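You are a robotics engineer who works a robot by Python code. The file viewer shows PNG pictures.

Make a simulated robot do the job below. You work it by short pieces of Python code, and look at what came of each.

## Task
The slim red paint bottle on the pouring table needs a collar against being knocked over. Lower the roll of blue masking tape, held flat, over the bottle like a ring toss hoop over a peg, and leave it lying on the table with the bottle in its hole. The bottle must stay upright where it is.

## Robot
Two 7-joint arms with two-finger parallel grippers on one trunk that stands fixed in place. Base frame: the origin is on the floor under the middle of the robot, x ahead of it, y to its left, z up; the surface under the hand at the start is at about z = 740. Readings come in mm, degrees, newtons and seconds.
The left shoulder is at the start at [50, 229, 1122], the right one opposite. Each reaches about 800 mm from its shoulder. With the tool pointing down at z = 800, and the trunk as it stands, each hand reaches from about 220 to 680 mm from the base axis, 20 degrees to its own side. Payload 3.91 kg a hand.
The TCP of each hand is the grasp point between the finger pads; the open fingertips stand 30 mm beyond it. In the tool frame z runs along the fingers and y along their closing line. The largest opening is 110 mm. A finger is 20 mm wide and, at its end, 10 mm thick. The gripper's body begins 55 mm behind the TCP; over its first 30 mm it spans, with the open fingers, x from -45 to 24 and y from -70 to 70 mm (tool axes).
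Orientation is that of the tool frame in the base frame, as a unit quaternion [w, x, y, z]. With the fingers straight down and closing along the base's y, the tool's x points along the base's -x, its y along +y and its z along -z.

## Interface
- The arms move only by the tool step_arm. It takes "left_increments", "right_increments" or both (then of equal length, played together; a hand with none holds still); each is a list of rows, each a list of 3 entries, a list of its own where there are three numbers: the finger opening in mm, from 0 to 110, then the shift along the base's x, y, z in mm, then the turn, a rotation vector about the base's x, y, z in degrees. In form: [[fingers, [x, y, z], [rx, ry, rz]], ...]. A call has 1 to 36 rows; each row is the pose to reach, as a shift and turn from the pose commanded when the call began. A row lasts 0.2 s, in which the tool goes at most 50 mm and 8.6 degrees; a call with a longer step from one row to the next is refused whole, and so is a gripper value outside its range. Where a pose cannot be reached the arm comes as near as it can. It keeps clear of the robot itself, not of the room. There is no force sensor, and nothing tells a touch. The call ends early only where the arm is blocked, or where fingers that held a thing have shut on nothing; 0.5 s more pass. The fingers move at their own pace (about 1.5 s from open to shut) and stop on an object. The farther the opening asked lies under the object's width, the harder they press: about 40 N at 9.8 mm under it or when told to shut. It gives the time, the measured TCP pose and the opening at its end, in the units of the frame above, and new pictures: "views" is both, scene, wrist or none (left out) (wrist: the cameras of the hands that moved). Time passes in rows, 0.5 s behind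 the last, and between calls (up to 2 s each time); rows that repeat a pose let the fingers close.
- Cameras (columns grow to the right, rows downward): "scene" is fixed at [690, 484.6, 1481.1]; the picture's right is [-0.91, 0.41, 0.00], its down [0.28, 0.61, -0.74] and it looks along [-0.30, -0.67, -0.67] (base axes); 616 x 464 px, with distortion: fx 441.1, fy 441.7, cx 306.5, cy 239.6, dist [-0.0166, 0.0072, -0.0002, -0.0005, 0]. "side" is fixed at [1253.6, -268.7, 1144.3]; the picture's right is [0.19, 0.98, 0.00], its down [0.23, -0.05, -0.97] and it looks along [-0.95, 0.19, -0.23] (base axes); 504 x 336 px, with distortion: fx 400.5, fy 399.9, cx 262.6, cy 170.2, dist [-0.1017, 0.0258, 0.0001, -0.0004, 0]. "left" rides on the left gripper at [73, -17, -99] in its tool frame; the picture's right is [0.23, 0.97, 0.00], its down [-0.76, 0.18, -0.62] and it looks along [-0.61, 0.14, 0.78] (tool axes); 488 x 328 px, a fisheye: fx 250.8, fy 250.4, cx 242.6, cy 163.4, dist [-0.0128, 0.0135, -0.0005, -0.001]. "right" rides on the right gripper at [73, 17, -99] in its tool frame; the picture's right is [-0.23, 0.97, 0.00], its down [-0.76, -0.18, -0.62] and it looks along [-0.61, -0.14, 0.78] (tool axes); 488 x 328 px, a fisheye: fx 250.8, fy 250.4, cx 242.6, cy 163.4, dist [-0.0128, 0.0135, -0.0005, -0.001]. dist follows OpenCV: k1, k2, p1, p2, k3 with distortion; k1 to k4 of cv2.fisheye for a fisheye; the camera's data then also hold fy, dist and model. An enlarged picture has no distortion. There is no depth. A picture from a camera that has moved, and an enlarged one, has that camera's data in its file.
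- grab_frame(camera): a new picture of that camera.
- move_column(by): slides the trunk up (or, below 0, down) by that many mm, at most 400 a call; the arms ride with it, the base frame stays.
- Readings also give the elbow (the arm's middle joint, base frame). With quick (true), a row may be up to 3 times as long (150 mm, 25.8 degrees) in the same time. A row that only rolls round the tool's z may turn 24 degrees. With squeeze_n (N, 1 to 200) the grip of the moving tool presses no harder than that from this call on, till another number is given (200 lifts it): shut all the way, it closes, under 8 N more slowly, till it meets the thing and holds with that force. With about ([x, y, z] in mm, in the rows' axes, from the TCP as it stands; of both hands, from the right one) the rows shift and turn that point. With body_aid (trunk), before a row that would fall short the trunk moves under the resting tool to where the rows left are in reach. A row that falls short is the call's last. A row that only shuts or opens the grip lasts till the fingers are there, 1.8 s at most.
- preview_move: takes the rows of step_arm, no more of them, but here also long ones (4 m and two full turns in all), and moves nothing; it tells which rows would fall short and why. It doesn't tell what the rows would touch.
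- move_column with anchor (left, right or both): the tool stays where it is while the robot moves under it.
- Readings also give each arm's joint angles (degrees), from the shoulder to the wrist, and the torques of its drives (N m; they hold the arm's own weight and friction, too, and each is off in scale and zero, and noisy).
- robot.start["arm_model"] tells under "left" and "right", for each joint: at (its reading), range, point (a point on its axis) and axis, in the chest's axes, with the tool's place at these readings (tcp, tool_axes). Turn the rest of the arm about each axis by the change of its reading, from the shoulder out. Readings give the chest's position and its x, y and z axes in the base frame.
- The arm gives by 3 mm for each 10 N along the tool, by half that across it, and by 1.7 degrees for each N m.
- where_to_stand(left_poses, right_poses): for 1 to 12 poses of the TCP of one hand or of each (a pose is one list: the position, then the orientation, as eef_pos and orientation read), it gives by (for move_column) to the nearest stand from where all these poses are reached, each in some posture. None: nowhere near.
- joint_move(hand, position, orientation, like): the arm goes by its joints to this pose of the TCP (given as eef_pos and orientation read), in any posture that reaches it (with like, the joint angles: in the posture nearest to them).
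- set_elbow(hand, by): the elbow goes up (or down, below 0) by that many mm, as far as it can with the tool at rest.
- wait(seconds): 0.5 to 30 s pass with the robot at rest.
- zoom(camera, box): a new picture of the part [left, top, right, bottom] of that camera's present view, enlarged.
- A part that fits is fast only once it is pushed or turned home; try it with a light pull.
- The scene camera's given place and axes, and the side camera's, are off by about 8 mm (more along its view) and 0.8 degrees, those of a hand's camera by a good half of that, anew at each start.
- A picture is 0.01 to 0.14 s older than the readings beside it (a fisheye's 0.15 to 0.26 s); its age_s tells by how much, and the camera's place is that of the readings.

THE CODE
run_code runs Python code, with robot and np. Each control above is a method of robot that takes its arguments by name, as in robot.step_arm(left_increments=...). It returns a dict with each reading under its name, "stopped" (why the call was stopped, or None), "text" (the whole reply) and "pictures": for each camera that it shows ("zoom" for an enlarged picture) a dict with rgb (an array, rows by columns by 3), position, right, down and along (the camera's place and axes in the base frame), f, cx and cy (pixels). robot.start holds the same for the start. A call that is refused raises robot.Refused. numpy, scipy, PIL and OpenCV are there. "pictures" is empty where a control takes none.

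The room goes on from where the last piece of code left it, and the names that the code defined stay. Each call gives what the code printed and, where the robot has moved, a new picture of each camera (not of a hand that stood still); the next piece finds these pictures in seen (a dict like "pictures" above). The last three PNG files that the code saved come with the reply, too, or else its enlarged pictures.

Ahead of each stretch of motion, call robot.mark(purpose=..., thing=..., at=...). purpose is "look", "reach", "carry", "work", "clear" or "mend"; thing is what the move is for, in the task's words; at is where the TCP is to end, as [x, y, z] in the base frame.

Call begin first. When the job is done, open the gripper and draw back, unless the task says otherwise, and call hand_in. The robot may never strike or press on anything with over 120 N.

Request:
begin()

```text
The code runs in /workdir/runs/start0.
t: 0.0
left_eef_pos: [463.2, 127.5, 1151.3]
left_orientation: [0.0, 0.0, 1.0, 0.001]
left_opening: 110.0
left_joint angles: [106.8, 27.8, -73.4, 84.5, -76.2, 115.2, -118.0]
left_joint torques: [9.78, -0.61, 5.13, -1.42, -0.06, -0.01, 0.11]
left_elbow: [317.8, 358.6, 1209.9]
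right_eef_pos: [391.3, -278.6, 1129.1]
right_orientation: [0.0, 0.0, 1.0, 0.0]
right_opening: 110.2
right_joint angles: [109.4, 58.6, -76.6, 106.4, -70.3, 115.2, -126.4]
right_joint torques: [10.86, -1.26, 4.15, -1.37, 0.12, 0.25, -0.19]
right_elbow: [217.4, -484.9, 1184.6]
trunk travel left (down, up): [-342.0, 161.0]
chest position: [0.2, 0.1, 1121.2]
chest axes: [[1.0, -0.0002, 0.0], [0.0002, 1.0, 0.0], [0.0, 0.0, 1.0]]
at 0 s; pictures: scene, right, left, side
```

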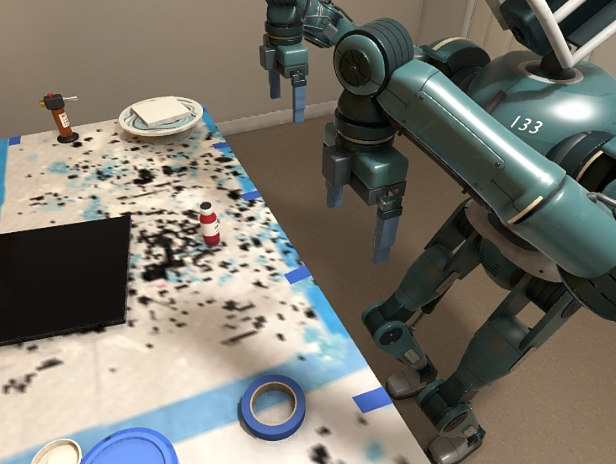

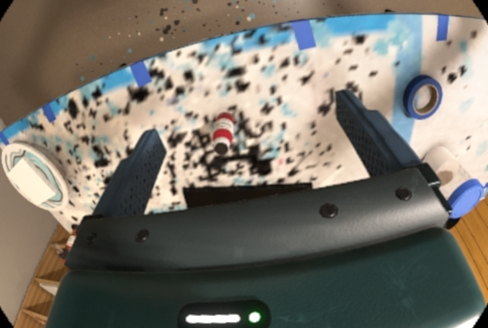

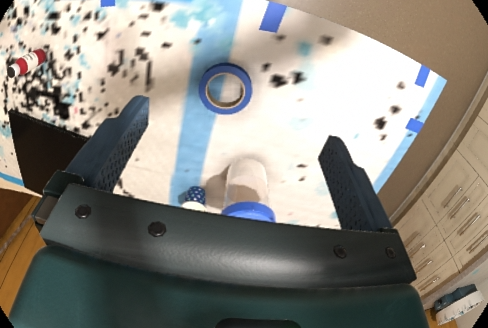

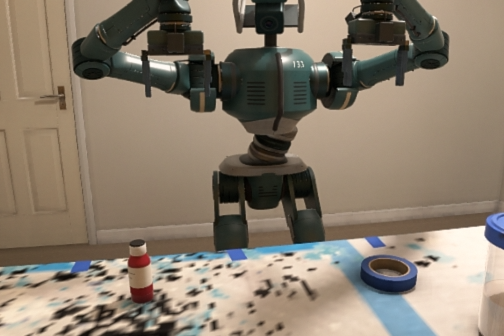

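```python
import cv2, json
from PIL import Image
S=robot.start
print(S.keys())
for k,p in S['pictures'].items():
    print(k,{a:(b if a!='rgb' else b.shape) for a,b in p.items()})
print(S['arm_model'])
Z={}
Z['s_t']=robot.zoom(camera='scene',box=[222,360,322,450])
Z['s_b']=robot.zoom(camera='scene',box=[170,185,250,260])
Z['d_t']=robot.zoom(camera='side',box=[345,240,430,305])
Z['d_b']=robot.zoom(camera='side',box=[100,230,185,310])
for k,z in Z.items():
    p=z['pictures']['zoom'];print(k,{a:(b if a!='rgb' else b.shape) for a,b in p.items()})
    Image.fromarray(p['rgb']).save(k+'.png')
```

```text
dict_keys(['stopped', 'text', 't', 'left_eef_pos', 'left_orientation', 'left_opening', 'left_joint angles', 'left_joint torques', 'left_elbow', 'right_eef_pos', 'right_orientation', 'right_opening', 'right_joint angles', 'right_joint torques', 'right_elbow', 'trunk travel left (down, up)', 'chest position', 'chest axes', 'pictures', 'arm_model'])
scene {'position': array([ 690. ,  484.6, 1481.1]), 'right': array([-0.9118,  0.4106,  0.    ]), 'down': array([ 0.2769,  0.6148, -0.7384]), 'along': array([-0.3032, -0.6733, -0.6743]), 'f': 441.1, 'cx': 306.5, 'cy': 239.6, 'fy': 441.7, 'dist': array([-0.0166,  0.0072, -0.0002, -0.0005,  0.    ]), 'model': 'radial', 'age_s': 0.076, 'rgb': (464, 616, 3)}
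right {'position': array([ 317.4, -263.1, 1228.5]), 'right': array([ 2.279e-01,  9.737e-01, -7.000e-04]), 'down': array([ 0.7618, -0.178 ,  0.6228]), 'along': array([ 0.6063, -0.1425, -0.7824]), 'f': 250.8, 'cx': 242.6, 'cy': 163.4, 'fy': 250.4, 'dist': array([-0.0128,  0.0135, -0.0005, -0.001 ]), 'model': 'fisheye', 'age_s': 0.221, 'rgb': (328, 488, 3)}
left {'position': array([ 389.7,  110.6, 1250.3]), 'right': array([-2.260e-01,  9.741e-01,  7.000e-04]), 'down': array([0.7616, 0.1763, 0.6236]), 'along': array([ 0.6073,  0.1415, -0.7818]), 'f': 250.8, 'cx': 242.6, 'cy': 163.4, 'fy': 250.4, 'dist': array([-0.0128,  0.0135, -0.0005, -0.001 ]), 'model': 'fisheye', 'age_s': 0.18, 'rgb': (328, 488, 3)}
side {'position': array([1253.6, -268.7, 1144.3]), 'right': array([0.1934, 0.9811, 0.    ]), 'down': array([ 0.2305, -0.0454, -0.972 ]), 'along': array([-0.9537,  0.188 , -0.2349]), 'f': 400.5, 'cx': 262.6, 'cy': 170.2, 'fy': 399.9, 'dist': array([-1.017e-01,  2.580e-02,  1.000e-04, -4.000e-04,  0.000e+00]), 'model': 'radial', 'age_s': 0.061, 'rgb': (336, 504, 3)}
{'left': {'at': [106.79, 27.8, -73.41, 84.47, -76.21, 115.16, -118.04], 'range': [[-66.0, 170.0], [-23.0, 147.0], [-147.0, 147.0], [2.0, 144.0], [-164.0, 164.0], [-115.0, 115.0], [-172.0, 172.0]], 'point': [[50.0, 164.6, 0.0], [50.0, 229.0, 0.0], [128.8, 272.4, 23.8], [319.4, 356.6, 87.3], [376.5, 290.8, 132.4], [463.3, 127.9, 219.1], [463.3, 127.9, 164.1]], 'axis': [[0.0, -1.0, 0.0], [-0.2888, 0.0, 0.9574], [-0.8469, -0.4663, -0.2555], [0.4043, -0.2526, -0.8791], [-0.4254, 0.7989, -0.4252], [0.8827, 0.47, -0.0002], [0.0001, 0.0001, 1.0]], 'slides': [False, False, False, False, False, False, False], 'tcp': [463.2, 127.8, 29.1], 'tool_axes': [[-1.0, 0.0001, 0.0001], [0.0001, 1.0, -0.0001], [-0.0001, -0.0001, -1.0]]},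 'right': {'at': [109.37, 58.6, -76.58, 106.41, -70.26, 115.16, -126.45], 'range': [[-66.0, 170.0], [-23.0, 147.0], [-147.0, 147.0], [2.0, 144.0], [-164.0, 164.0], [-115.0, 115.0], [-172.0, 172.0]], 'point': [[50.0, -164.6, 0.0], [50.0, -229.0, 0.0], [95.7, -308.4, 16.1], [216.5, -483.5, 63.5], [281.6, -427.2, 110.4], [391.5, -278.8, 197.2], [391.5, -278.8, 142.2]], 'axis': [[0.0, -1.0, 0.0], [0.3317, 0.0, -0.9434], [0.4915, -0.8535, 0.1728], [-0.5094, -0.1209, 0.852], [0.5387, 0.7273, 0.4253], [-0.8037, 0.5951, 0.0003], [-0.0002, 0.0003, -1.0]], 'slides': [False, False, False, False, False, False, False], 'tcp': [391.5, -278.7, 7.2], 'tool_axes': [[-1.0, 0.0013, 0.0002], [0.0013, 1.0, 0.0003], [-0.0002, 0.0003, -1.0]]}}
s_t {'position': array([ 690. ,  484.6, 1481.1]), 'right': array([-0.9118,  0.4106,  0.    ]), 'down': array([ 0.2769,  0.6148, -0.7384]), 'along': array([-0.3032, -0.6733, -0.6743]), 'f': 2249.8, 'cx': 484.2, 'cy': -614.1, 'age_s': 0.076, 'rgb': (462, 616, 3)}
s_b {'position': array([ 690. ,  484.6, 1481.1]), 'right': array([-0.9118,  0.4106,  0.    ]), 'down': array([ 0.2769,  0.6148, -0.7384]), 'along': array([-0.3032, -0.6733, -0.6743]), 'f': 2715.4, 'cx': 902.4, 'cy': 336.1, 'age_s': 0.076, 'rgb': (462, 616, 3)}
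d_t {'position': array([1253.6, -268.7, 1144.3]), 'right': array([0.1934, 0.9811, 0.    ]), 'down': array([ 0.2305, -0.0454, -0.972 ]), 'along': array([-0.9537,  0.188 , -0.2349]), 'f': 1935.7, 'cx': -365.3, 'cy': -340.4, 'age_s': 0.061, 'rgb': (332, 504, 3)}
d_b {'position': array([1253.6, -268.7, 1144.3]), 'right': array([0.1934, 0.9811, 0.    ]), 'down': array([ 0.2305, -0.0454, -0.972 ]), 'along': array([-0.9537,  0.188 , -0.2349]), 'f': 1585.2, 'cx': 737.5, 'cy': -238.6, 'age_s': 0.061, 'rgb': (332, 504, 3)}
at 0 s; pictures: s_b.png, d_t.png, d_b.png
```

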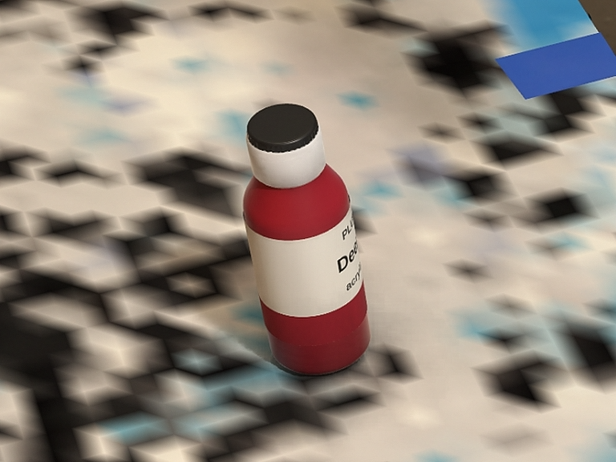

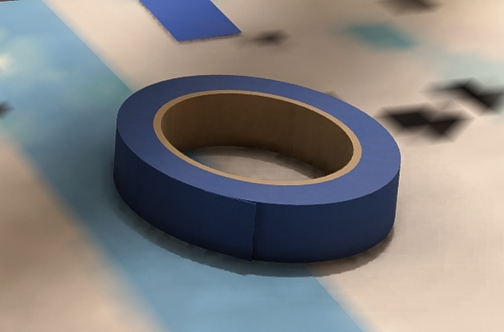

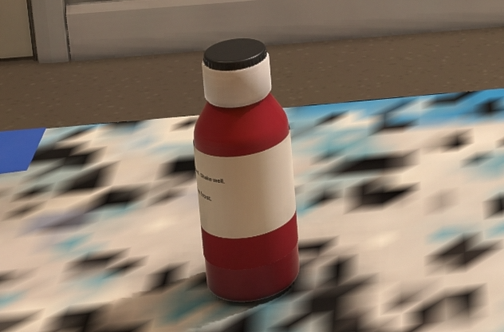

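```python
Z['l_t']=robot.zoom(camera='left',box=[180,55,270,120])
Z['r_b']=robot.zoom(camera='right',box=[185,105,265,160])
Z['l_b']=robot.zoom(camera='left',box=[0,40,70,90])
Z['r_t']=robot.zoom(camera='right',box=[385,65,465,125])
for k in ['l_t','r_b','l_b','r_t']:
    p=Z[k]['pictures']['zoom'];print(k,{a:(b if a!='rgb' else b.shape) for a,b in p.items()})
    Image.fromarray(p['rgb']).save(k+'.png')
```

```text
l_t {'position': array([ 389.7,  110.6, 1250.3]), 'right': array([-2.260e-01,  9.741e-01,  7.000e-04]), 'down': array([0.7616, 0.1763, 0.6236]), 'along': array([ 0.6073,  0.1415, -0.7818]), 'f': 1248.4, 'cx': 340.9, 'cy': 649.3, 'age_s': 0.18, 'rgb': (488, 488, 3)}
r_b {'position': array([ 317.4, -263.1, 1228.5]), 'right': array([ 2.279e-01,  9.737e-01, -7.000e-04]), 'down': array([ 0.7618, -0.178 ,  0.6228]), 'along': array([ 0.6063, -0.1425, -0.7824]), 'f': 1481.1, 'cx': 352.9, 'cy': 433.1, 'age_s': 0.221, 'rgb': (488, 488, 3)}
l_b {'position': array([ 389.7,  110.6, 1250.3]), 'right': array([-2.260e-01,  9.741e-01,  7.000e-04]), 'down': array([0.7616, 0.1763, 0.6236]), 'along': array([ 0.6073,  0.1415, -0.7818]), 'f': 589.3, 'cx': 993.3, 'cy': 604.5, 'age_s': 0.18, 'rgb': (488, 488, 3)}
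r_t {'position': array([ 317.4, -263.1, 1228.5]), 'right': array([ 2.279e-01,  9.737e-01, -7.000e-04]), 'down': array([ 0.7618, -0.178 ,  0.6228]), 'along': array([ 0.6063, -0.1425, -0.7824]), 'f': 706.0, 'cx': -456.2, 'cy': 514.6, 'age_s': 0.221, 'rgb': (488, 488, 3)}
at 0 s; pictures: r_b.png, l_b.png, r_t.png
```

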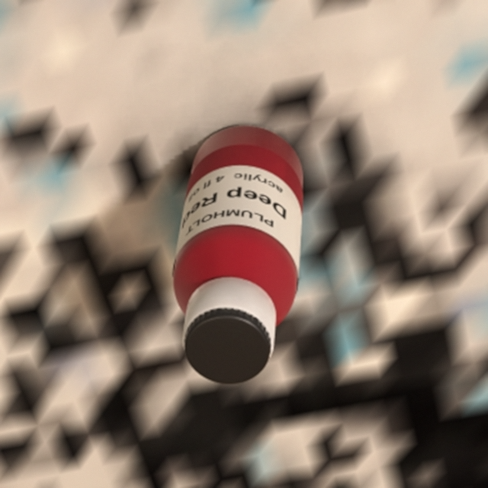

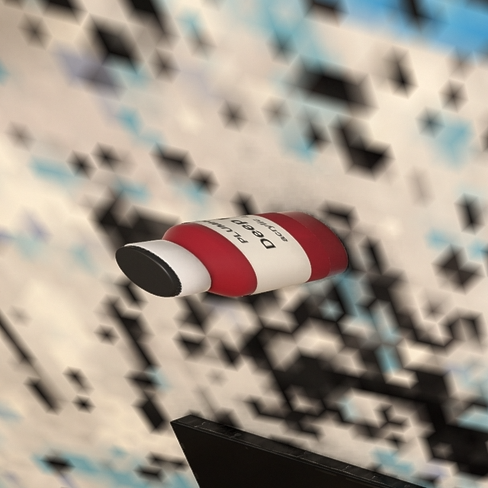

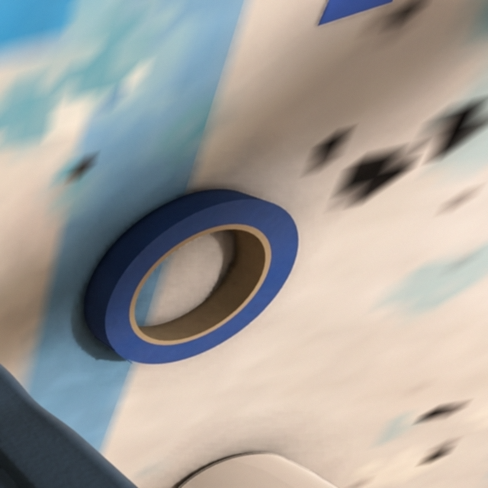

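View /workdir/runs/start0/s_t.png

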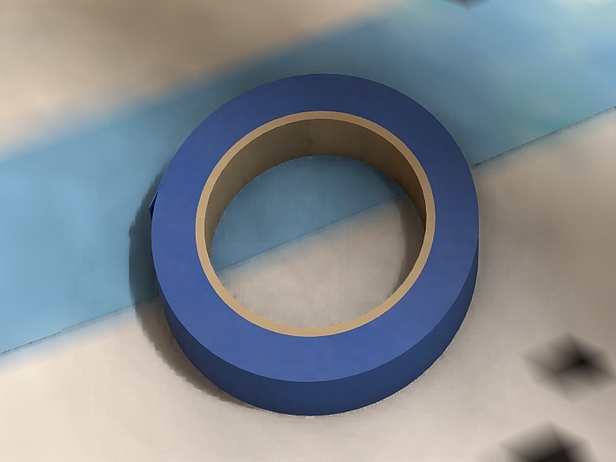

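View /workdir/runs/start0/l_t.png

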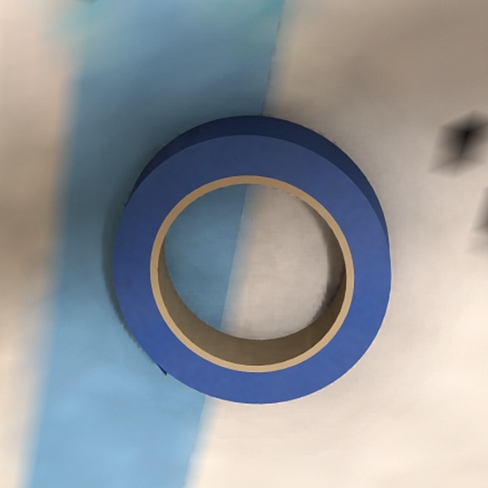

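```python
def P(k): return Z[k]['pictures']['zoom']
def ray(p,u,v):
    d=p['along']+p['right']*(u-p['cx'])/p['f']+p['down']*(v-p['cy'])/p.get('fy',p['f'])
    return np.array(p['position'],float), d/np.linalg.norm(d)
def tri(rs):
    A=np.zeros((3,3));b=np.zeros(3)
    for o,d in rs:
        M=np.eye(3)-np.outer(d,d);A+=M;b+=M@o
    x=np.linalg.solve(A,b)
    return x,[np.round((np.eye(3)-np.outer(d,d))@(x-o),1) for o,d in rs]
def onz(p,u,v,z):
    o,d=ray(p,u,v);return o+d*(z-o[2])/d[2]
def proj(p,X):
    X=np.atleast_2d(X)-p['position']
    z=X@p['along']
    return np.c_[p['cx']+p['f']*(X@p['right'])/z,p['cy']+p.get('fy',p['f'])*(X@p['down'])/z]
T={'s_t':(315.5,222),'d_t':(258,136),'l_t':(252,274),'r_t':(200,284)}
B={'s_b':(283,126),'d_b':(235,52),'r_b':(227.5,349),'l_b':(146,270)}
for D in (T,B):
    x,r=tri([ray(P(k),*D[k]) for k in D]);print(x,r)
    for k in D: print(k,onz(P(k),*D[k],x[2]))
for z in (760,765,770):
  print(z)
  for k,pts in {'s_t':[(152,228),(479,222),(205,225),(427,222)],'l_t':[(113,268),(390,268),(159,272),(346,275)],'d_t':[(116,128),(400,153),(161,126),(355,150)]}.items():
    q=[onz(P(k),*a,z) for a in pts]
    print(k,np.linalg.norm(q[0]-q[1]),np.linalg.norm(q[2]-q[3]))
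```

```text
[587.75434656 123.3023334  764.09310389] [array([-2.4, -1.3,  1. ]), array([ 0.3, -1.2, -1.8]), array([0.2, 3.1, 0.1]), array([ 1.9, -0.5,  0.7])]
s_t [590.29615583 125.15055286 764.09310389]
d_t [584.24163864 126.43995464 764.09310389]
l_t [587.54851026 120.19707202 764.09310389]
r_t [585.41094382 123.24396689 764.09310389]
[ 567.14598253 -361.3210612   849.93066221] [array([-2.4, -4.5,  6.4]), array([ 1. ,  0.2, -2.4]), array([-1.3,  1. , -1.1]), array([ 2.6,  3.4, -2.9])]
s_b [ 570.71645452 -348.40926602  849.93066221]
d_b [ 560.41028415 -362.28405312  849.93066221]
r_b [ 569.13667958 -362.56027561  849.93066221]
l_b [ 565.7785909  -368.08542857  849.93066221]
760
s_t 110.26165574962023 74.91016488069816
l_t 111.8784342851451 75.69764722318162
d_t 113.65470928080977 77.40253520020995
765
s_t 109.49711785092643 74.39074895446949
l_t 110.73751613008548 74.92569487540287
d_t 112.17598550666447 76.39547645443574
770
s_t 108.73257995223257 73.87133302824087
l_t 109.59659797502586 74.15374252762415
d_t 110.69726173251914 75.38841770866148
at 0 s; pictures: none, as the robot has not moved
```

```python
Z['d_g']=robot.zoom(camera='side',box=[120,0,240,110])
Z['s_g']=robot.zoom(camera='scene',box=[290,90,450,275])
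Z['s_g2']=robot.zoom(camera='scene',box=[230,0,350,130])
for k in ['d_g','s_g','s_g2']:
    p=P(k);print(k,p['f'],p['cx'],p['cy'])
    Image.fromarray(p['rgb']).resize((p['rgb'].shape[1]*2,p['rgb'].shape[0]*2),Image.LANCZOS).save(k+'.png')
```

```text
d_g 1152.2 495.9 505.5
s_g 1099.3 148.9 373.5
s_g2 1559.4 366.2 849.3
at 0 s; pictures: d_g.png, s_g.png, s_g2.png
```

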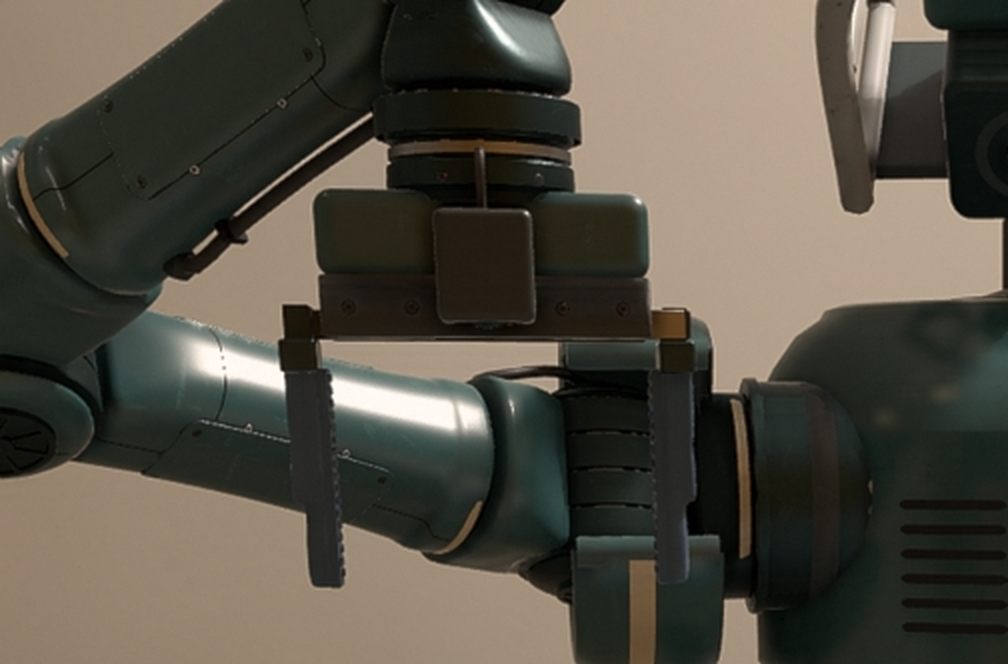

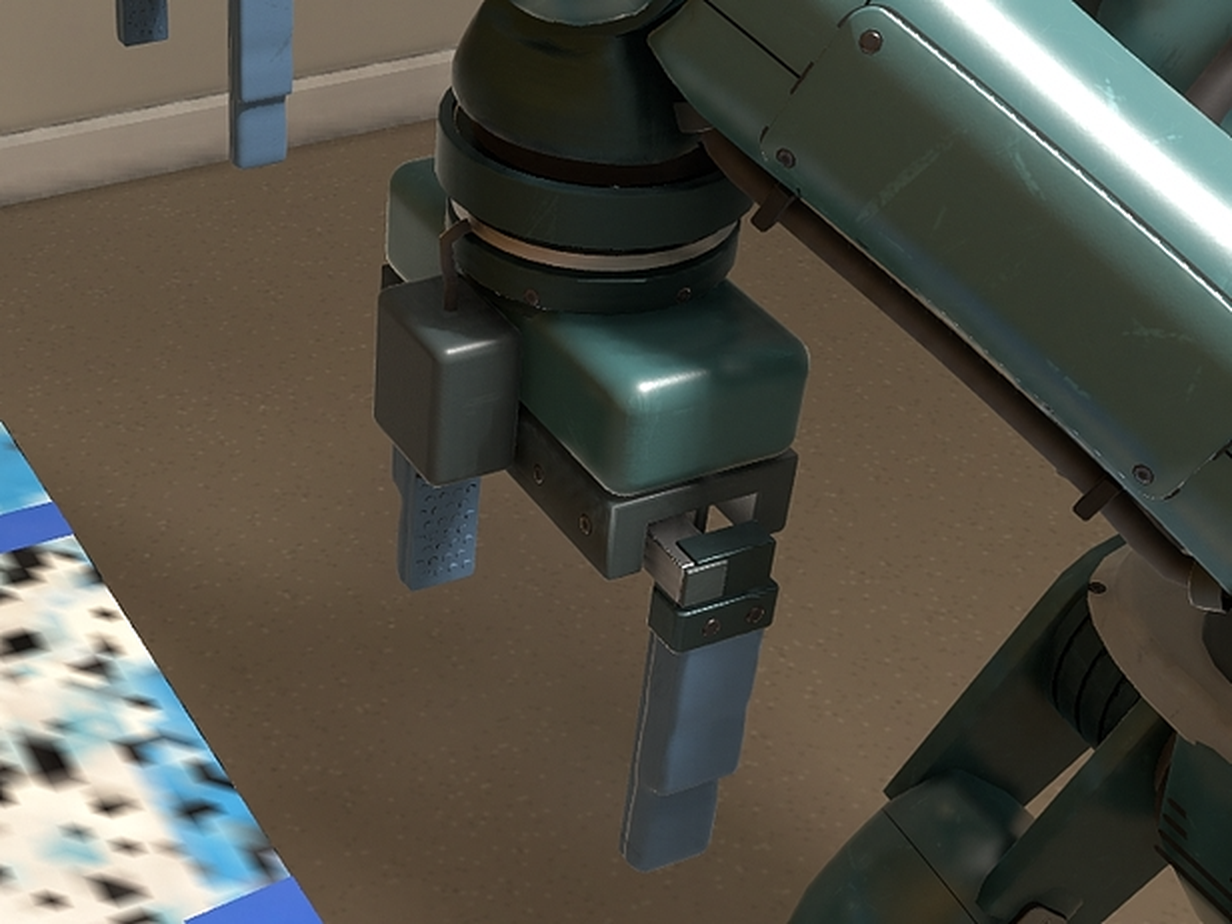

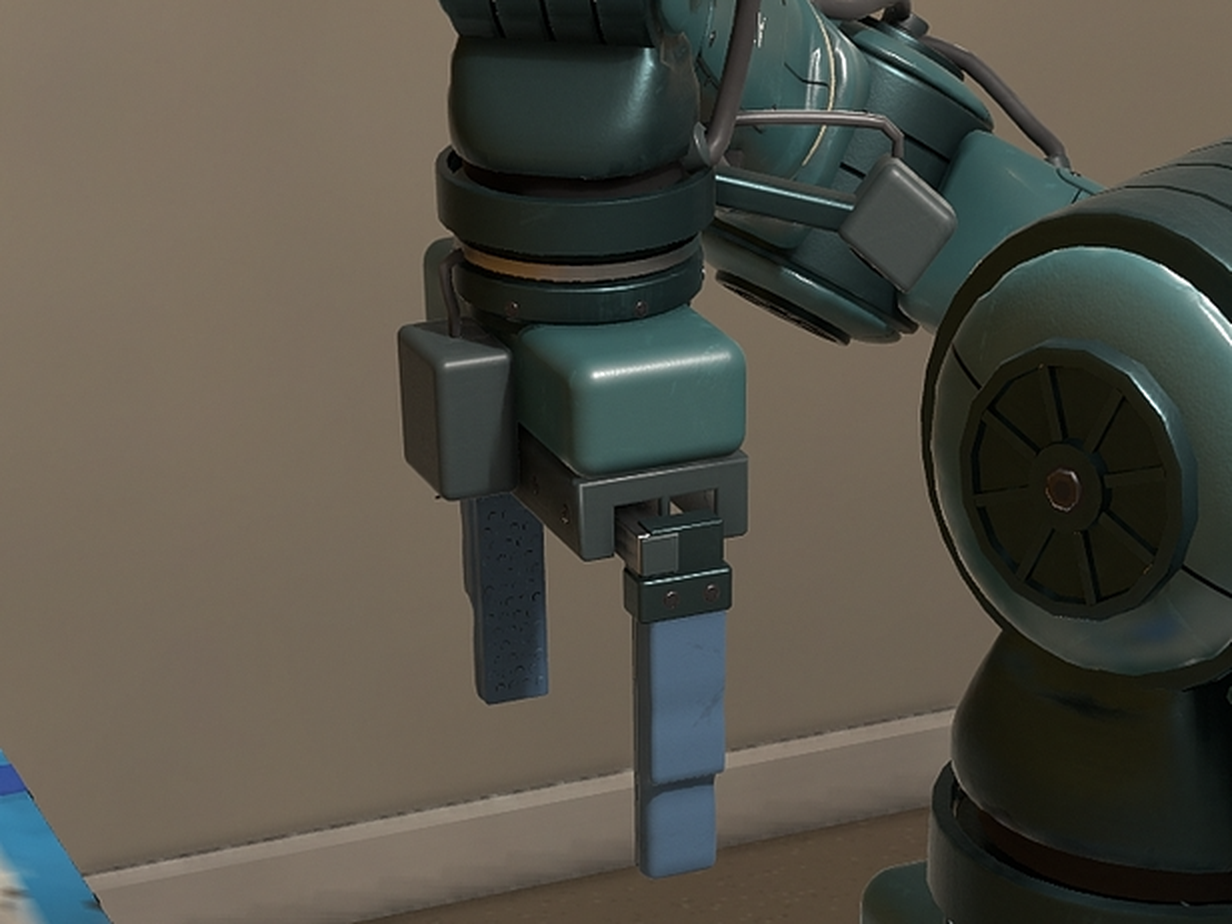

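```python
from scipy.spatial.transform import Rotation as Rot, Slerp
def q2R(q): return Rot.from_quat([q[1],q[2],q[3],q[0]])
def R2q(R): x,y,z,w=R.as_quat(); return [w,x,y,z]
def axes(psi):
    p=np.radians(psi); return np.array([np.cos(p),np.sin(p),0]),np.array([np.sin(p),-np.cos(p),0])
def Rtool(psi,th=40):
    t,r=axes(psi);a=np.radians(th);up=np.array([0,0,1.])
    z=np.sin(a)*t-np.cos(a)*up;x=np.cos(a)*t+np.sin(a)*up
    return Rot.from_matrix(np.c_[x,np.cross(z,x),z])
def grip_pos(c,psi,z):
    t,r=axes(psi);p=np.array([c[0],c[1],0.])+44.9*r-11.3*t;p[2]=z;return p
cmdP=np.array(S['right_eef_pos'],float);cmdR=q2R(S['right_orientation'])
def mkrows(poses):
    return [[float(g),[float(v) for v in (p-cmdP)],[float(v) for v in (R*cmdR.inv()).as_rotvec(degrees=True)]] for g,p,R in poses]
def steps(poses):
    pp=[cmdP]+[p for _,p,_ in poses];RR=[cmdR]+[R for *_,R in poses]
    return max(np.linalg.norm(a-b) for a,b in zip(pp,pp[1:])),max(np.degrees((a*b.inv()).magnitude()) for a,b in zip(RR,RR[1:]))
def ease(n):
    u=np.arange(1,n+1)/n;return u*u*(3-2*u)
tapeC=np.array([587,122.5]);botC=np.array([568,-362.])
PSI=40
hov=grip_pos(tapeC,PSI,774.4+55)
sl=Slerp([0,1],Rot.concatenate([cmdR,Rtool(PSI)]))
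def bez(pts,s):
    pts=[np.array(p,float) for p in pts]
    while len(pts)>1: pts=[a*(1-s)+b*s for a,b in zip(pts,pts[1:])]
    return pts[0]
mid=(cmdP+hov)/2+np.array([30,50,0])
poses=[(110+(46-110)*s,bez([cmdP,mid,hov],s),sl(s)) for s in ease(27)]
print(hov,steps(poses))
print(robot.preview_move(right_increments=mkrows(poses))['text'])
more=poses[2::3]+[(46,grip_pos(tapeC,PSI,774),Rtool(PSI)),(20,grip_pos(tapeC,PSI,850),Rtool(PSI)),(20,grip_pos(botC,15,910),Rtool(15)),(20,grip_pos(botC,15,774),Rtool(15))]
print(robot.preview_move(right_increments=mkrows(more))['text'])
# clearance to the left hand
L=np.array([463,62,1121.])
print(min(np.linalg.norm(p+R.apply(o)-L) for _,p,R in poses for o in ([0,0,0],[0,0,-100],[0,0,-190],[73,17,-99])))
```

```text
[607.20486147  80.84110451 829.4       ] (np.float64(29.137984202777872), np.float64(7.913353623392358))
every row is in reach
every row is in reach
108.78992477903496
at 0 s; pictures: scene, side
```

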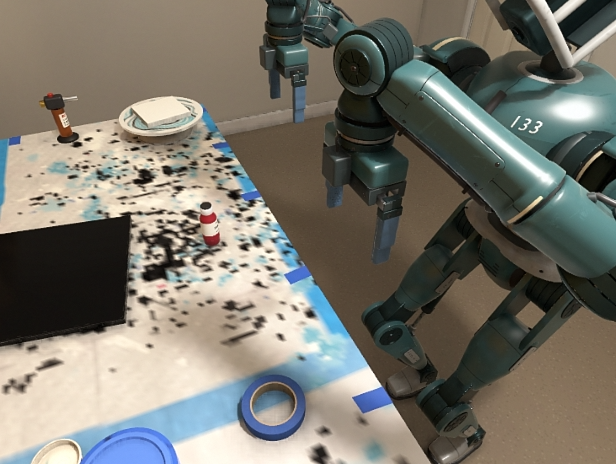

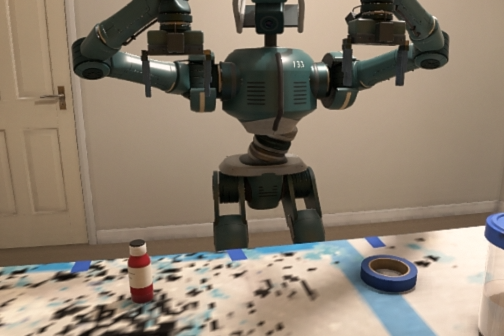

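```python
mid=(cmdP+hov)/2+np.array([35,0,-10])
poses=[(110+(46-110)*s,bez([cmdP,mid,hov],s),sl(s)) for s in ease(27)]
print(min(np.linalg.norm(p+R.apply(o)-L) for _,p,R in poses for o in ([0,0,0],[0,0,-100],[0,0,-190],[73,17,-99])))
pv=robot.preview_move(right_increments=mkrows(poses))['text'];print(pv)
def go(poses,**kw):
    global cmdP,cmdR,last
    last=robot.step_arm(right_increments=mkrows(poses),**kw)
    cmdP,cmdR=np.array(poses[-1][1]),poses[-1][2]
    print(last['stopped']);print(last['text'])
    print('err',np.array(last['right_eef_pos'])-cmdP,(q2R(last['right_orientation'])*cmdR.inv()).as_rotvec(degrees=True))
    return last
if 'every row is in reach' in pv:
    robot.mark(purpose='reach',thing='roll of blue masking tape',at=[float(v) for v in grip_pos(tapeC,PSI,774.4)])
    r1=go(poses)
```

```text
131.12718380683256
every row is in reach
None
t: 5.7
left_eef_pos: [463.2, 127.4, 1151.3]
left_orientation: [0.0, 0.0, 1.0, 0.001]
left_opening: 110.0
left_joint angles: [106.9, 27.7, -73.4, 84.3, -76.2, 115.3, -118.1]
left_joint torques: [9.57, -0.48, 5.41, -0.99, -0.02, 0.0, 0.15]
left_elbow: [319.3, 356.3, 1208.2]
right_eef_pos: [607.5, 80.8, 828.8]
right_orientation: [-0.118, 0.883, 0.321, 0.323]
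right_opening: 45.7
right_joint angles: [78.2, 5.7, -99.9, 64.3, -117.2, 38.6, 32.8]
right_joint torques: [16.47, 0.62, 4.47, 0.96, -0.23, -0.39, -0.15]
right_elbow: [351.6, -238.6, 1055.0]
right joints allow a turn about the tool's z of: [180.0, -210.0]
trunk travel left (down, up): [-342.0, 161.0]
chest position: [-0.0, 0.1, 1120.3]
chest axes: [[1.0, 0.0, 0.0], [0.0, 1.0, 0.0001], [0.0, -0.0001, 1.0]]
err [ 0.29513853 -0.04110451 -0.6       ] [ 0.17730431 -0.12035899 -0.02290134]
at 6 s; pictures: scene, right, side
```

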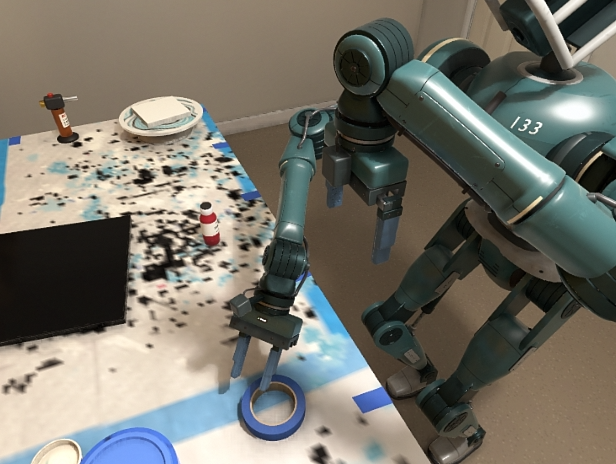

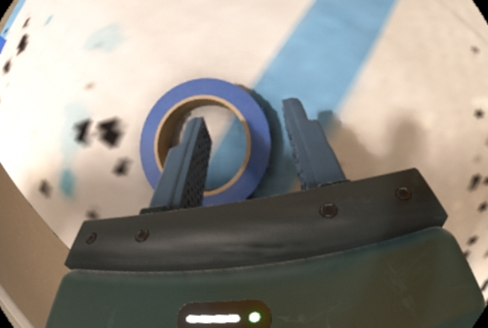

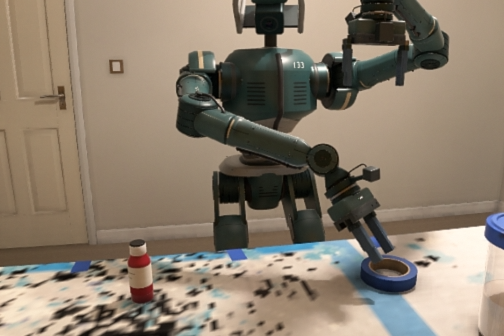

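```python
Z['r1']=robot.zoom(camera='right',box=[125,55,355,225])
Z['s1']=robot.zoom(camera='scene',box=[200,330,330,450])
Z['d1']=robot.zoom(camera='side',box=[330,205,440,300])
def fingers(r):
    R=q2R(r['right_orientation']);p=np.array(r['right_eef_pos']);g=r['right_opening']
    out=[]
    for s in (-1,1):
        out.append(p+R.apply([[10,s*g/2,30],[10,s*(g/2+10),30],[-10,s*(g/2+10),30],[-10,s*g/2,30]]))
    return out
def circ(c,r,z,n=90):
    a=np.linspace(0,2*np.pi,n);return np.c_[c[0]+r*np.cos(a),c[1]+r*np.sin(a),np.full(n,z)]
def overlay(p,curves,name,k=2):
    im=cv2.resize(p['rgb'],None,fx=k,fy=k,interpolation=cv2.INTER_CUBIC)
    for c in curves:
        uv=(proj(p,c)+.5)*k-.5
        cv2.polylines(im,[np.round(uv*16).astype(np.int32)],True,(0,255,0),1,cv2.LINE_AA,4)
    Image.fromarray(im).save(name+'.png')
for k in ['r1','s1','d1']:
    overlay(P(k),fingers(r1)+[circ(tapeC,55.4,764),circ(tapeC,37.7,764)],k)
```

```text
at 6 s; pictures: r1.png, s1.png, d1.png
```

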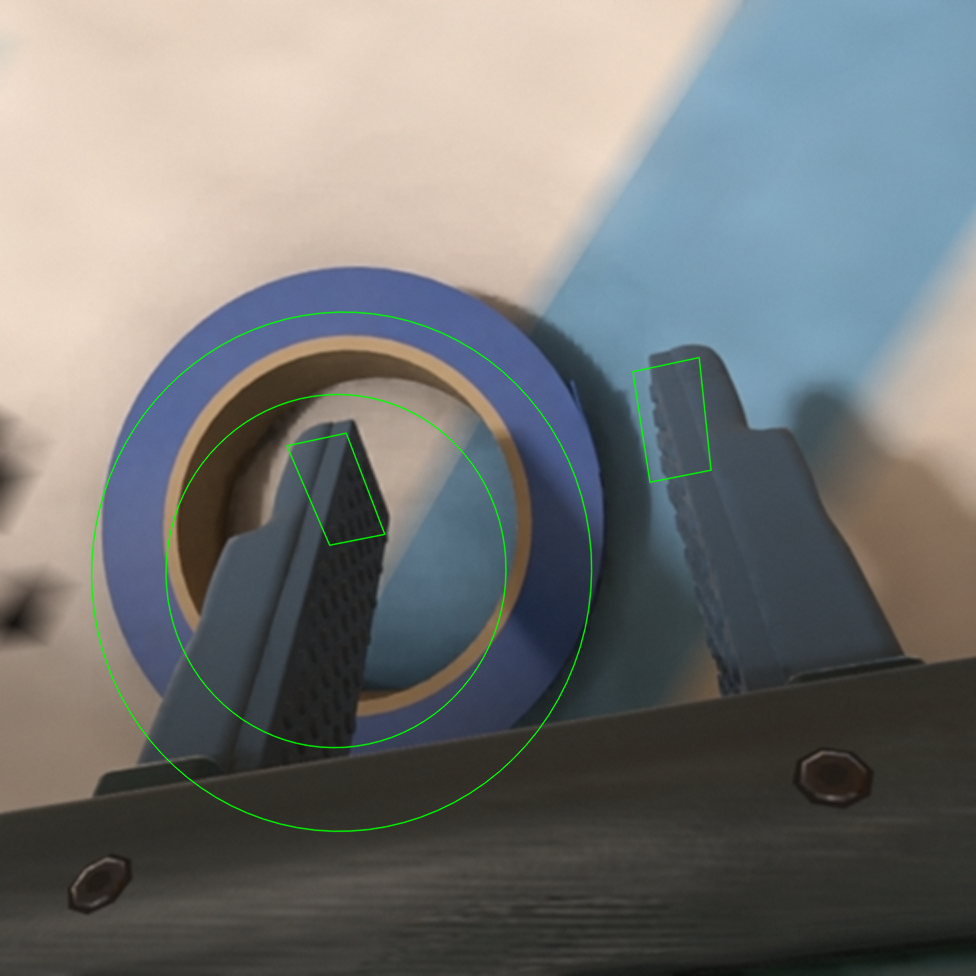

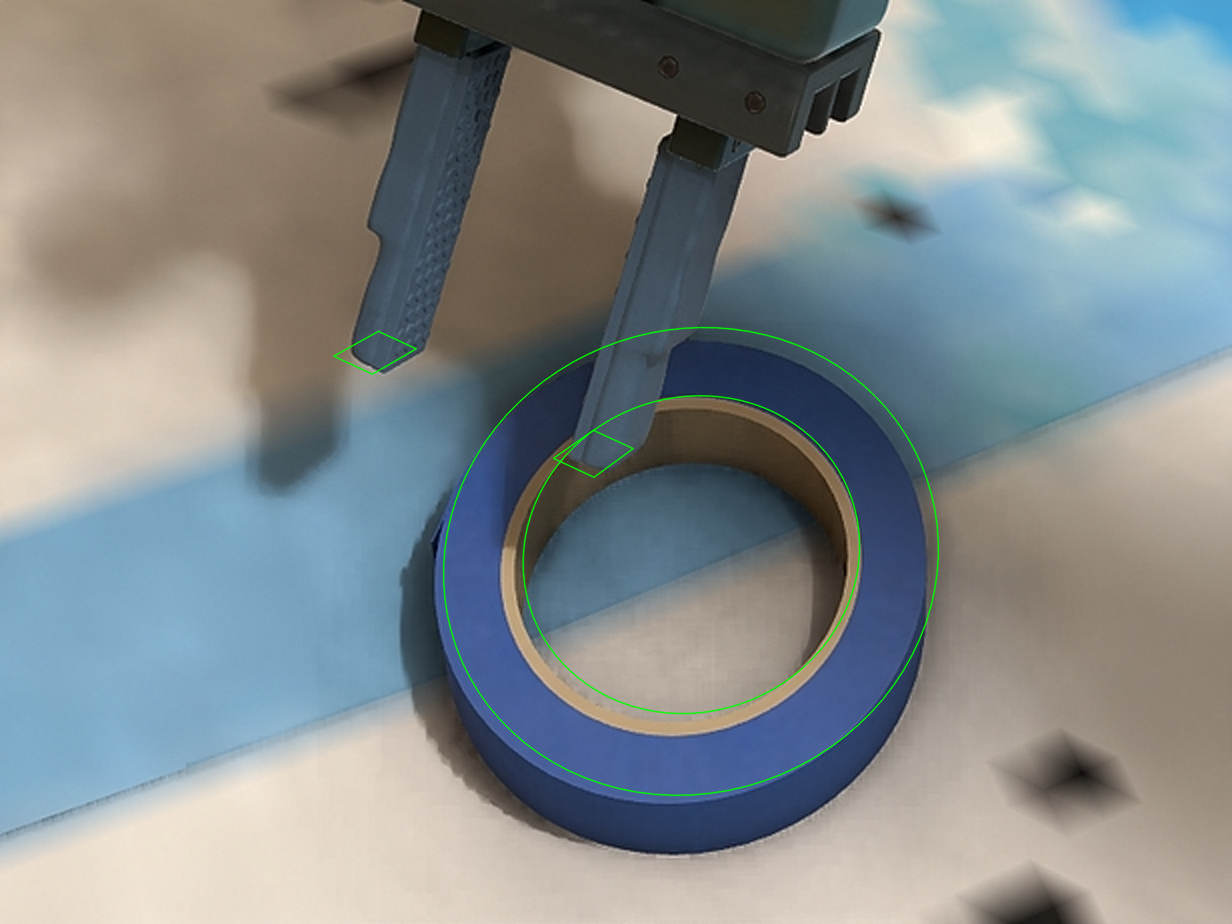

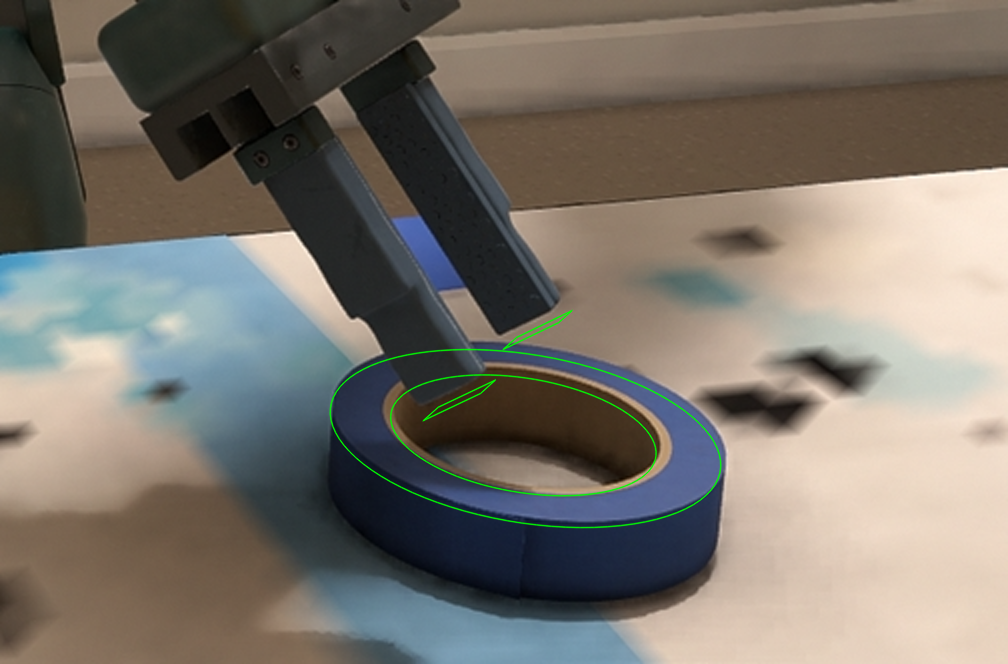

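```python
from scipy.optimize import least_squares
from scipy.ndimage import map_coordinates, gaussian_filter
def core_edge(k,c,z,r=40.5,w=5,n=72):
    p=P(k);im=p['rgb'].astype(float);b=gaussian_filter(im[...,2]-im[...,0],0.6)
    out=[]
    for a in np.linspace(0,2*np.pi,n,endpoint=False):
        rr=np.linspace(r-w,r+w,81);X=np.c_[c[0]+rr*np.cos(a),c[1]+rr*np.sin(a),np.full(81,z)]
        uv=proj(p,X);v=map_coordinates(b,[uv[:,1],uv[:,0]],order=1)
        i0=np.argmin(v);lo=v[i0];hi=v[-1]
        if lo<-25 and hi>35:
            m=(lo+hi)/2;i=i0+np.argmax(v[i0:]>m);f=(m-v[i-1])/(v[i]-v[i-1]);out.append(uv[i-1]*(1-f)+uv[i]*f)
    return np.array(out)
h=lambda U,V:((U+.5)/2-.5,(V+.5)/2-.5)
T2=dict(T);T2['r1']=h(348,526)
E={k:core_edge(k,onz(P(k),*T2[k],764),764) for k in T2}
print({k:len(v) for k,v in E.items()})
camof=lambda k:{'s':0,'d':1,'l':2,'r':3}[k[0]]
def corr(k,x):
    p=dict(P(k));e=x[6*camof(k):6*camof(k)+6]
    M=np.c_[p['right'],p['down'],p['along']]
    p['position']=p['position']+M@e[:3];M2=M@Rot.from_rotvec(e[3:],degrees=True).as_matrix()
    p['right'],p['down'],p['along']=M2.T;return p
def tp(r,hand,o): return np.array(r[hand+'_eef_pos'])+q2R(r[hand+'_orientation']).apply(o)
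g=45.7/2
K=[('r1',tp(r1,'right',[10,-g,30]),h(352,419)),('r1',tp(r1,'right',[-10,-g,30]),h(390,518)),('r1',tp(r1,'right',[10,g,30]),h(649,355)),
('s1',tp(r1,'right',[10,g,30]),h(386,373)),('s1',tp(r1,'right',[-10,g,30]),h(426,348)),('s1',tp(r1,'right',[10,-g,30]),h(568,457)),
('d1',tp(r1,'right',[-10,-g,30]),h(499,336)),('d1',tp(r1,'right',[10,-g,30]),h(545,312)),('d1',tp(r1,'right',[10,g,30]),h(487,369)),('d1',tp(r1,'right',[-10,g+10,30]),h(414,406)),
('d_g',tp(S,'right',[0,-60,30]),h(327,586)),('d_g',tp(S,'right',[0,60,30]),h(673,583)),
('s_g2',tp(S,'right',[-10,-55,30]),h(487,703)),('s_g2',tp(S,'right',[10,-55,30]),h(548,695)),('s_g2',tp(S,'right',[-10,65,30]),h(648,879)),('s_g2',tp(S,'right',[10,65,30]),h(716,868)),
('s_g',tp(S,'left',[-10,-55,30]),h(413,590)),('s_g',tp(S,'left',[10,-55,30]),h(475,574)),('s_g',tp(S,'left',[-10,65,30]),h(641,871)),('s_g',tp(S,'left',[10,65,30]),h(708,850))]
# x[24:]: tape cx,cy,ztop,rcore,rout,rin,ztable, bottle x,y,ztop
CIRC=[('r1',h(355,266),28,26),('r1',h(102,520),28,26),('r1',h(604,520),28,26),('s_t',(318,73.5),28,26),('s_t',(151.5,228),28,26),('s_t',(479,222),28,26),('s_t',(312,381.5),28,26),
('s_t',(310,415),28,30),('d_t',(290,262.5),28,30),('d_t',(290,204.5),28,26),('l_t',(255,115.5),28,30),('l_t',(255,403.5),28,26),
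('r1',h(350,351),29,26),('r1',h(178,525),29,26),('r1',h(518,525),29,26),('s_t',(205,225),29,26),('s_t',(427,222),29,26),('s_t',(322,155),29,30),('r1',h(385,377),29,30)]
BB=dict(B)
def res(x):
    r=[]
    for i,s in enumerate([1,1,.55,.55]):
        r+=list(x[6*i:6*i+3]/(np.array([5,5,8])*s))+list(x[6*i+3:6*i+6]/(.5*s))
    C={}
    def c(k):
        if k not in C:C[k]=corr(k,x)
        return C[k]
    def pt(k,X,uv,s):
        p=c(k);d=(X-p['position'])@p['along'];return list((proj(p,X)[0]-uv)*d/p['f']/s)
    for k,X,uv in K: r+=pt(k,X,uv,.4 if k[0]=='r' else .8)
    for k,e in E.items():
        q=np.array([onz(c(k),u,v,x[26]) for u,v in e])
        r+=list((np.linalg.norm(q[:,:2]-x[24:26],axis=1)-x[27])/(1. if k=='r1' else 2.5))
    for k,uv,ri,zi in CIRC:
        r.append((np.linalg.norm(onz(c(k),*uv,x[zi])[:2]-x[24:26])-x[ri])/.7)
    for k,uv in BB.items(): r+=pt(k,x[31:34],uv,1.)
    return np.array(r)
x0=np.r_[np.zeros(24),590,125,764,40.5,55.4,37.7,740,568,-362,850]
sol=least_squares(res,x0,loss='soft_l1');X=sol.x
sd=np.sqrt(np.diag(np.linalg.inv(sol.jac.T@sol.jac)))
np.set_printoptions(precision=2,suppress=True,linewidth=150)
print(X[:24].reshape(4,6));print(X[24:]);print(sd[24:]);rr=res(X);print(rr[24:24+2*len(K)]);print(rr[-8-len(CIRC):]);print(np.abs(rr).max())
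```

```text
{'s_t': 72, 'd_t': 69, 'l_t': 72, 'r_t': 72, 'r1': 43}
[[ -8.18   1.33 -21.92   0.55   0.51   0.  ]
 [ -2.49  -3.03  -6.87  -0.29   0.24   0.16]
 [  1.43   2.83  -0.39  -0.17   0.22  -0.17]
 [ -0.95   2.35  -1.93  -0.25  -0.     0.12]]
[ 592.98  124.21  764.83   41.23   56.03   38.02  739.83  570.35 -363.27  853.01]
[0.34 0.35 0.52 0.15 0.25 0.33 0.66 1.06 1.01 1.16]
[ 0.49 -1.07  0.41 -0.3  -4.83 -0.22  1.83  0.29  2.32  0.56  0.57 -0.53 -2.37  0.29  0.82 -0.65 -0.75 -0.53 -0.1   0.57  1.88  0.18 -1.94 -0.5
 -0.17  0.6   0.52 -0.77  0.19  0.3   0.09 -0.76 -0.56  0.62  0.08 -0.07 -1.12  0.13  0.06 -0.79]
[ 0.25 -0.44 -0.25 -0.01 -0.08  0.49  0.01 -0.17  0.12  0.29 -0.08 -0.1  -0.15 -0.65  0.03 -0.43  0.69 -0.08  0.7  -0.35 -0.49 -0.26  0.02  0.5
 -1.32 -0.04  0.27]
4.8331810061840885
at 6 s; pictures: none, as the robot has not moved
```

```python
K0=list(K)
Ry=q2R(r1['right_orientation']).apply([0,1,0]);p1=np.array(r1['right_eef_pos'])
def res2(x):
    global K
    K=[(k,Xp+(Ry*(x[34] if (Xp-p1)@Ry>0 else x[35]) if k in('r1','s1','d1') else 0),uv) for k,Xp,uv in K0]
    return np.r_[res(x),(x[34]+x[35])/1.0]
sol=least_squares(res2,np.r_[X[:34],1,-1],loss='soft_l1');X=sol.x
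print(X[:24].reshape(4,6));print(X[24:]);rr=res2(X);print(rr[24:24+2*len(K)])
for k in ['r1','s1','d1']:
    overlay(corr(k,X),fingers(r1)+[circ(X[24:26],X[28],X[26]),circ(X[24:26],X[29],X[26]),circ(X[24:26],X[28],X[30])],k)
```

```text
[[ -7.99   1.25 -21.75   0.55   0.49   0.02]
 [ -3.94  -2.05  -6.59  -0.22   0.33   0.15]
 [  1.32   2.87  -0.53  -0.17   0.23  -0.18]
 [ -0.94   2.09  -2.28  -0.33   0.     0.09]]
[ 592.99  124.15  764.97   41.25   56.05   38.04  739.94  570.44 -363.29  853.17    1.64   -0.27]
[-0.02 -0.68 -0.15 -0.04 -0.84 -0.71  0.2  -0.31  0.69 -0.04  0.99 -0.2  -2.04  0.27  1.17 -0.7  -1.24  0.23 -0.63  1.38  1.85  0.13 -1.9  -0.44
 -0.19  0.67  0.51 -0.71  0.17  0.35  0.08 -0.72 -0.57  0.69  0.08 -0.02 -1.11  0.21  0.08 -0.72]
at 6 s; pictures: r1.png, s1.png, d1.png
```

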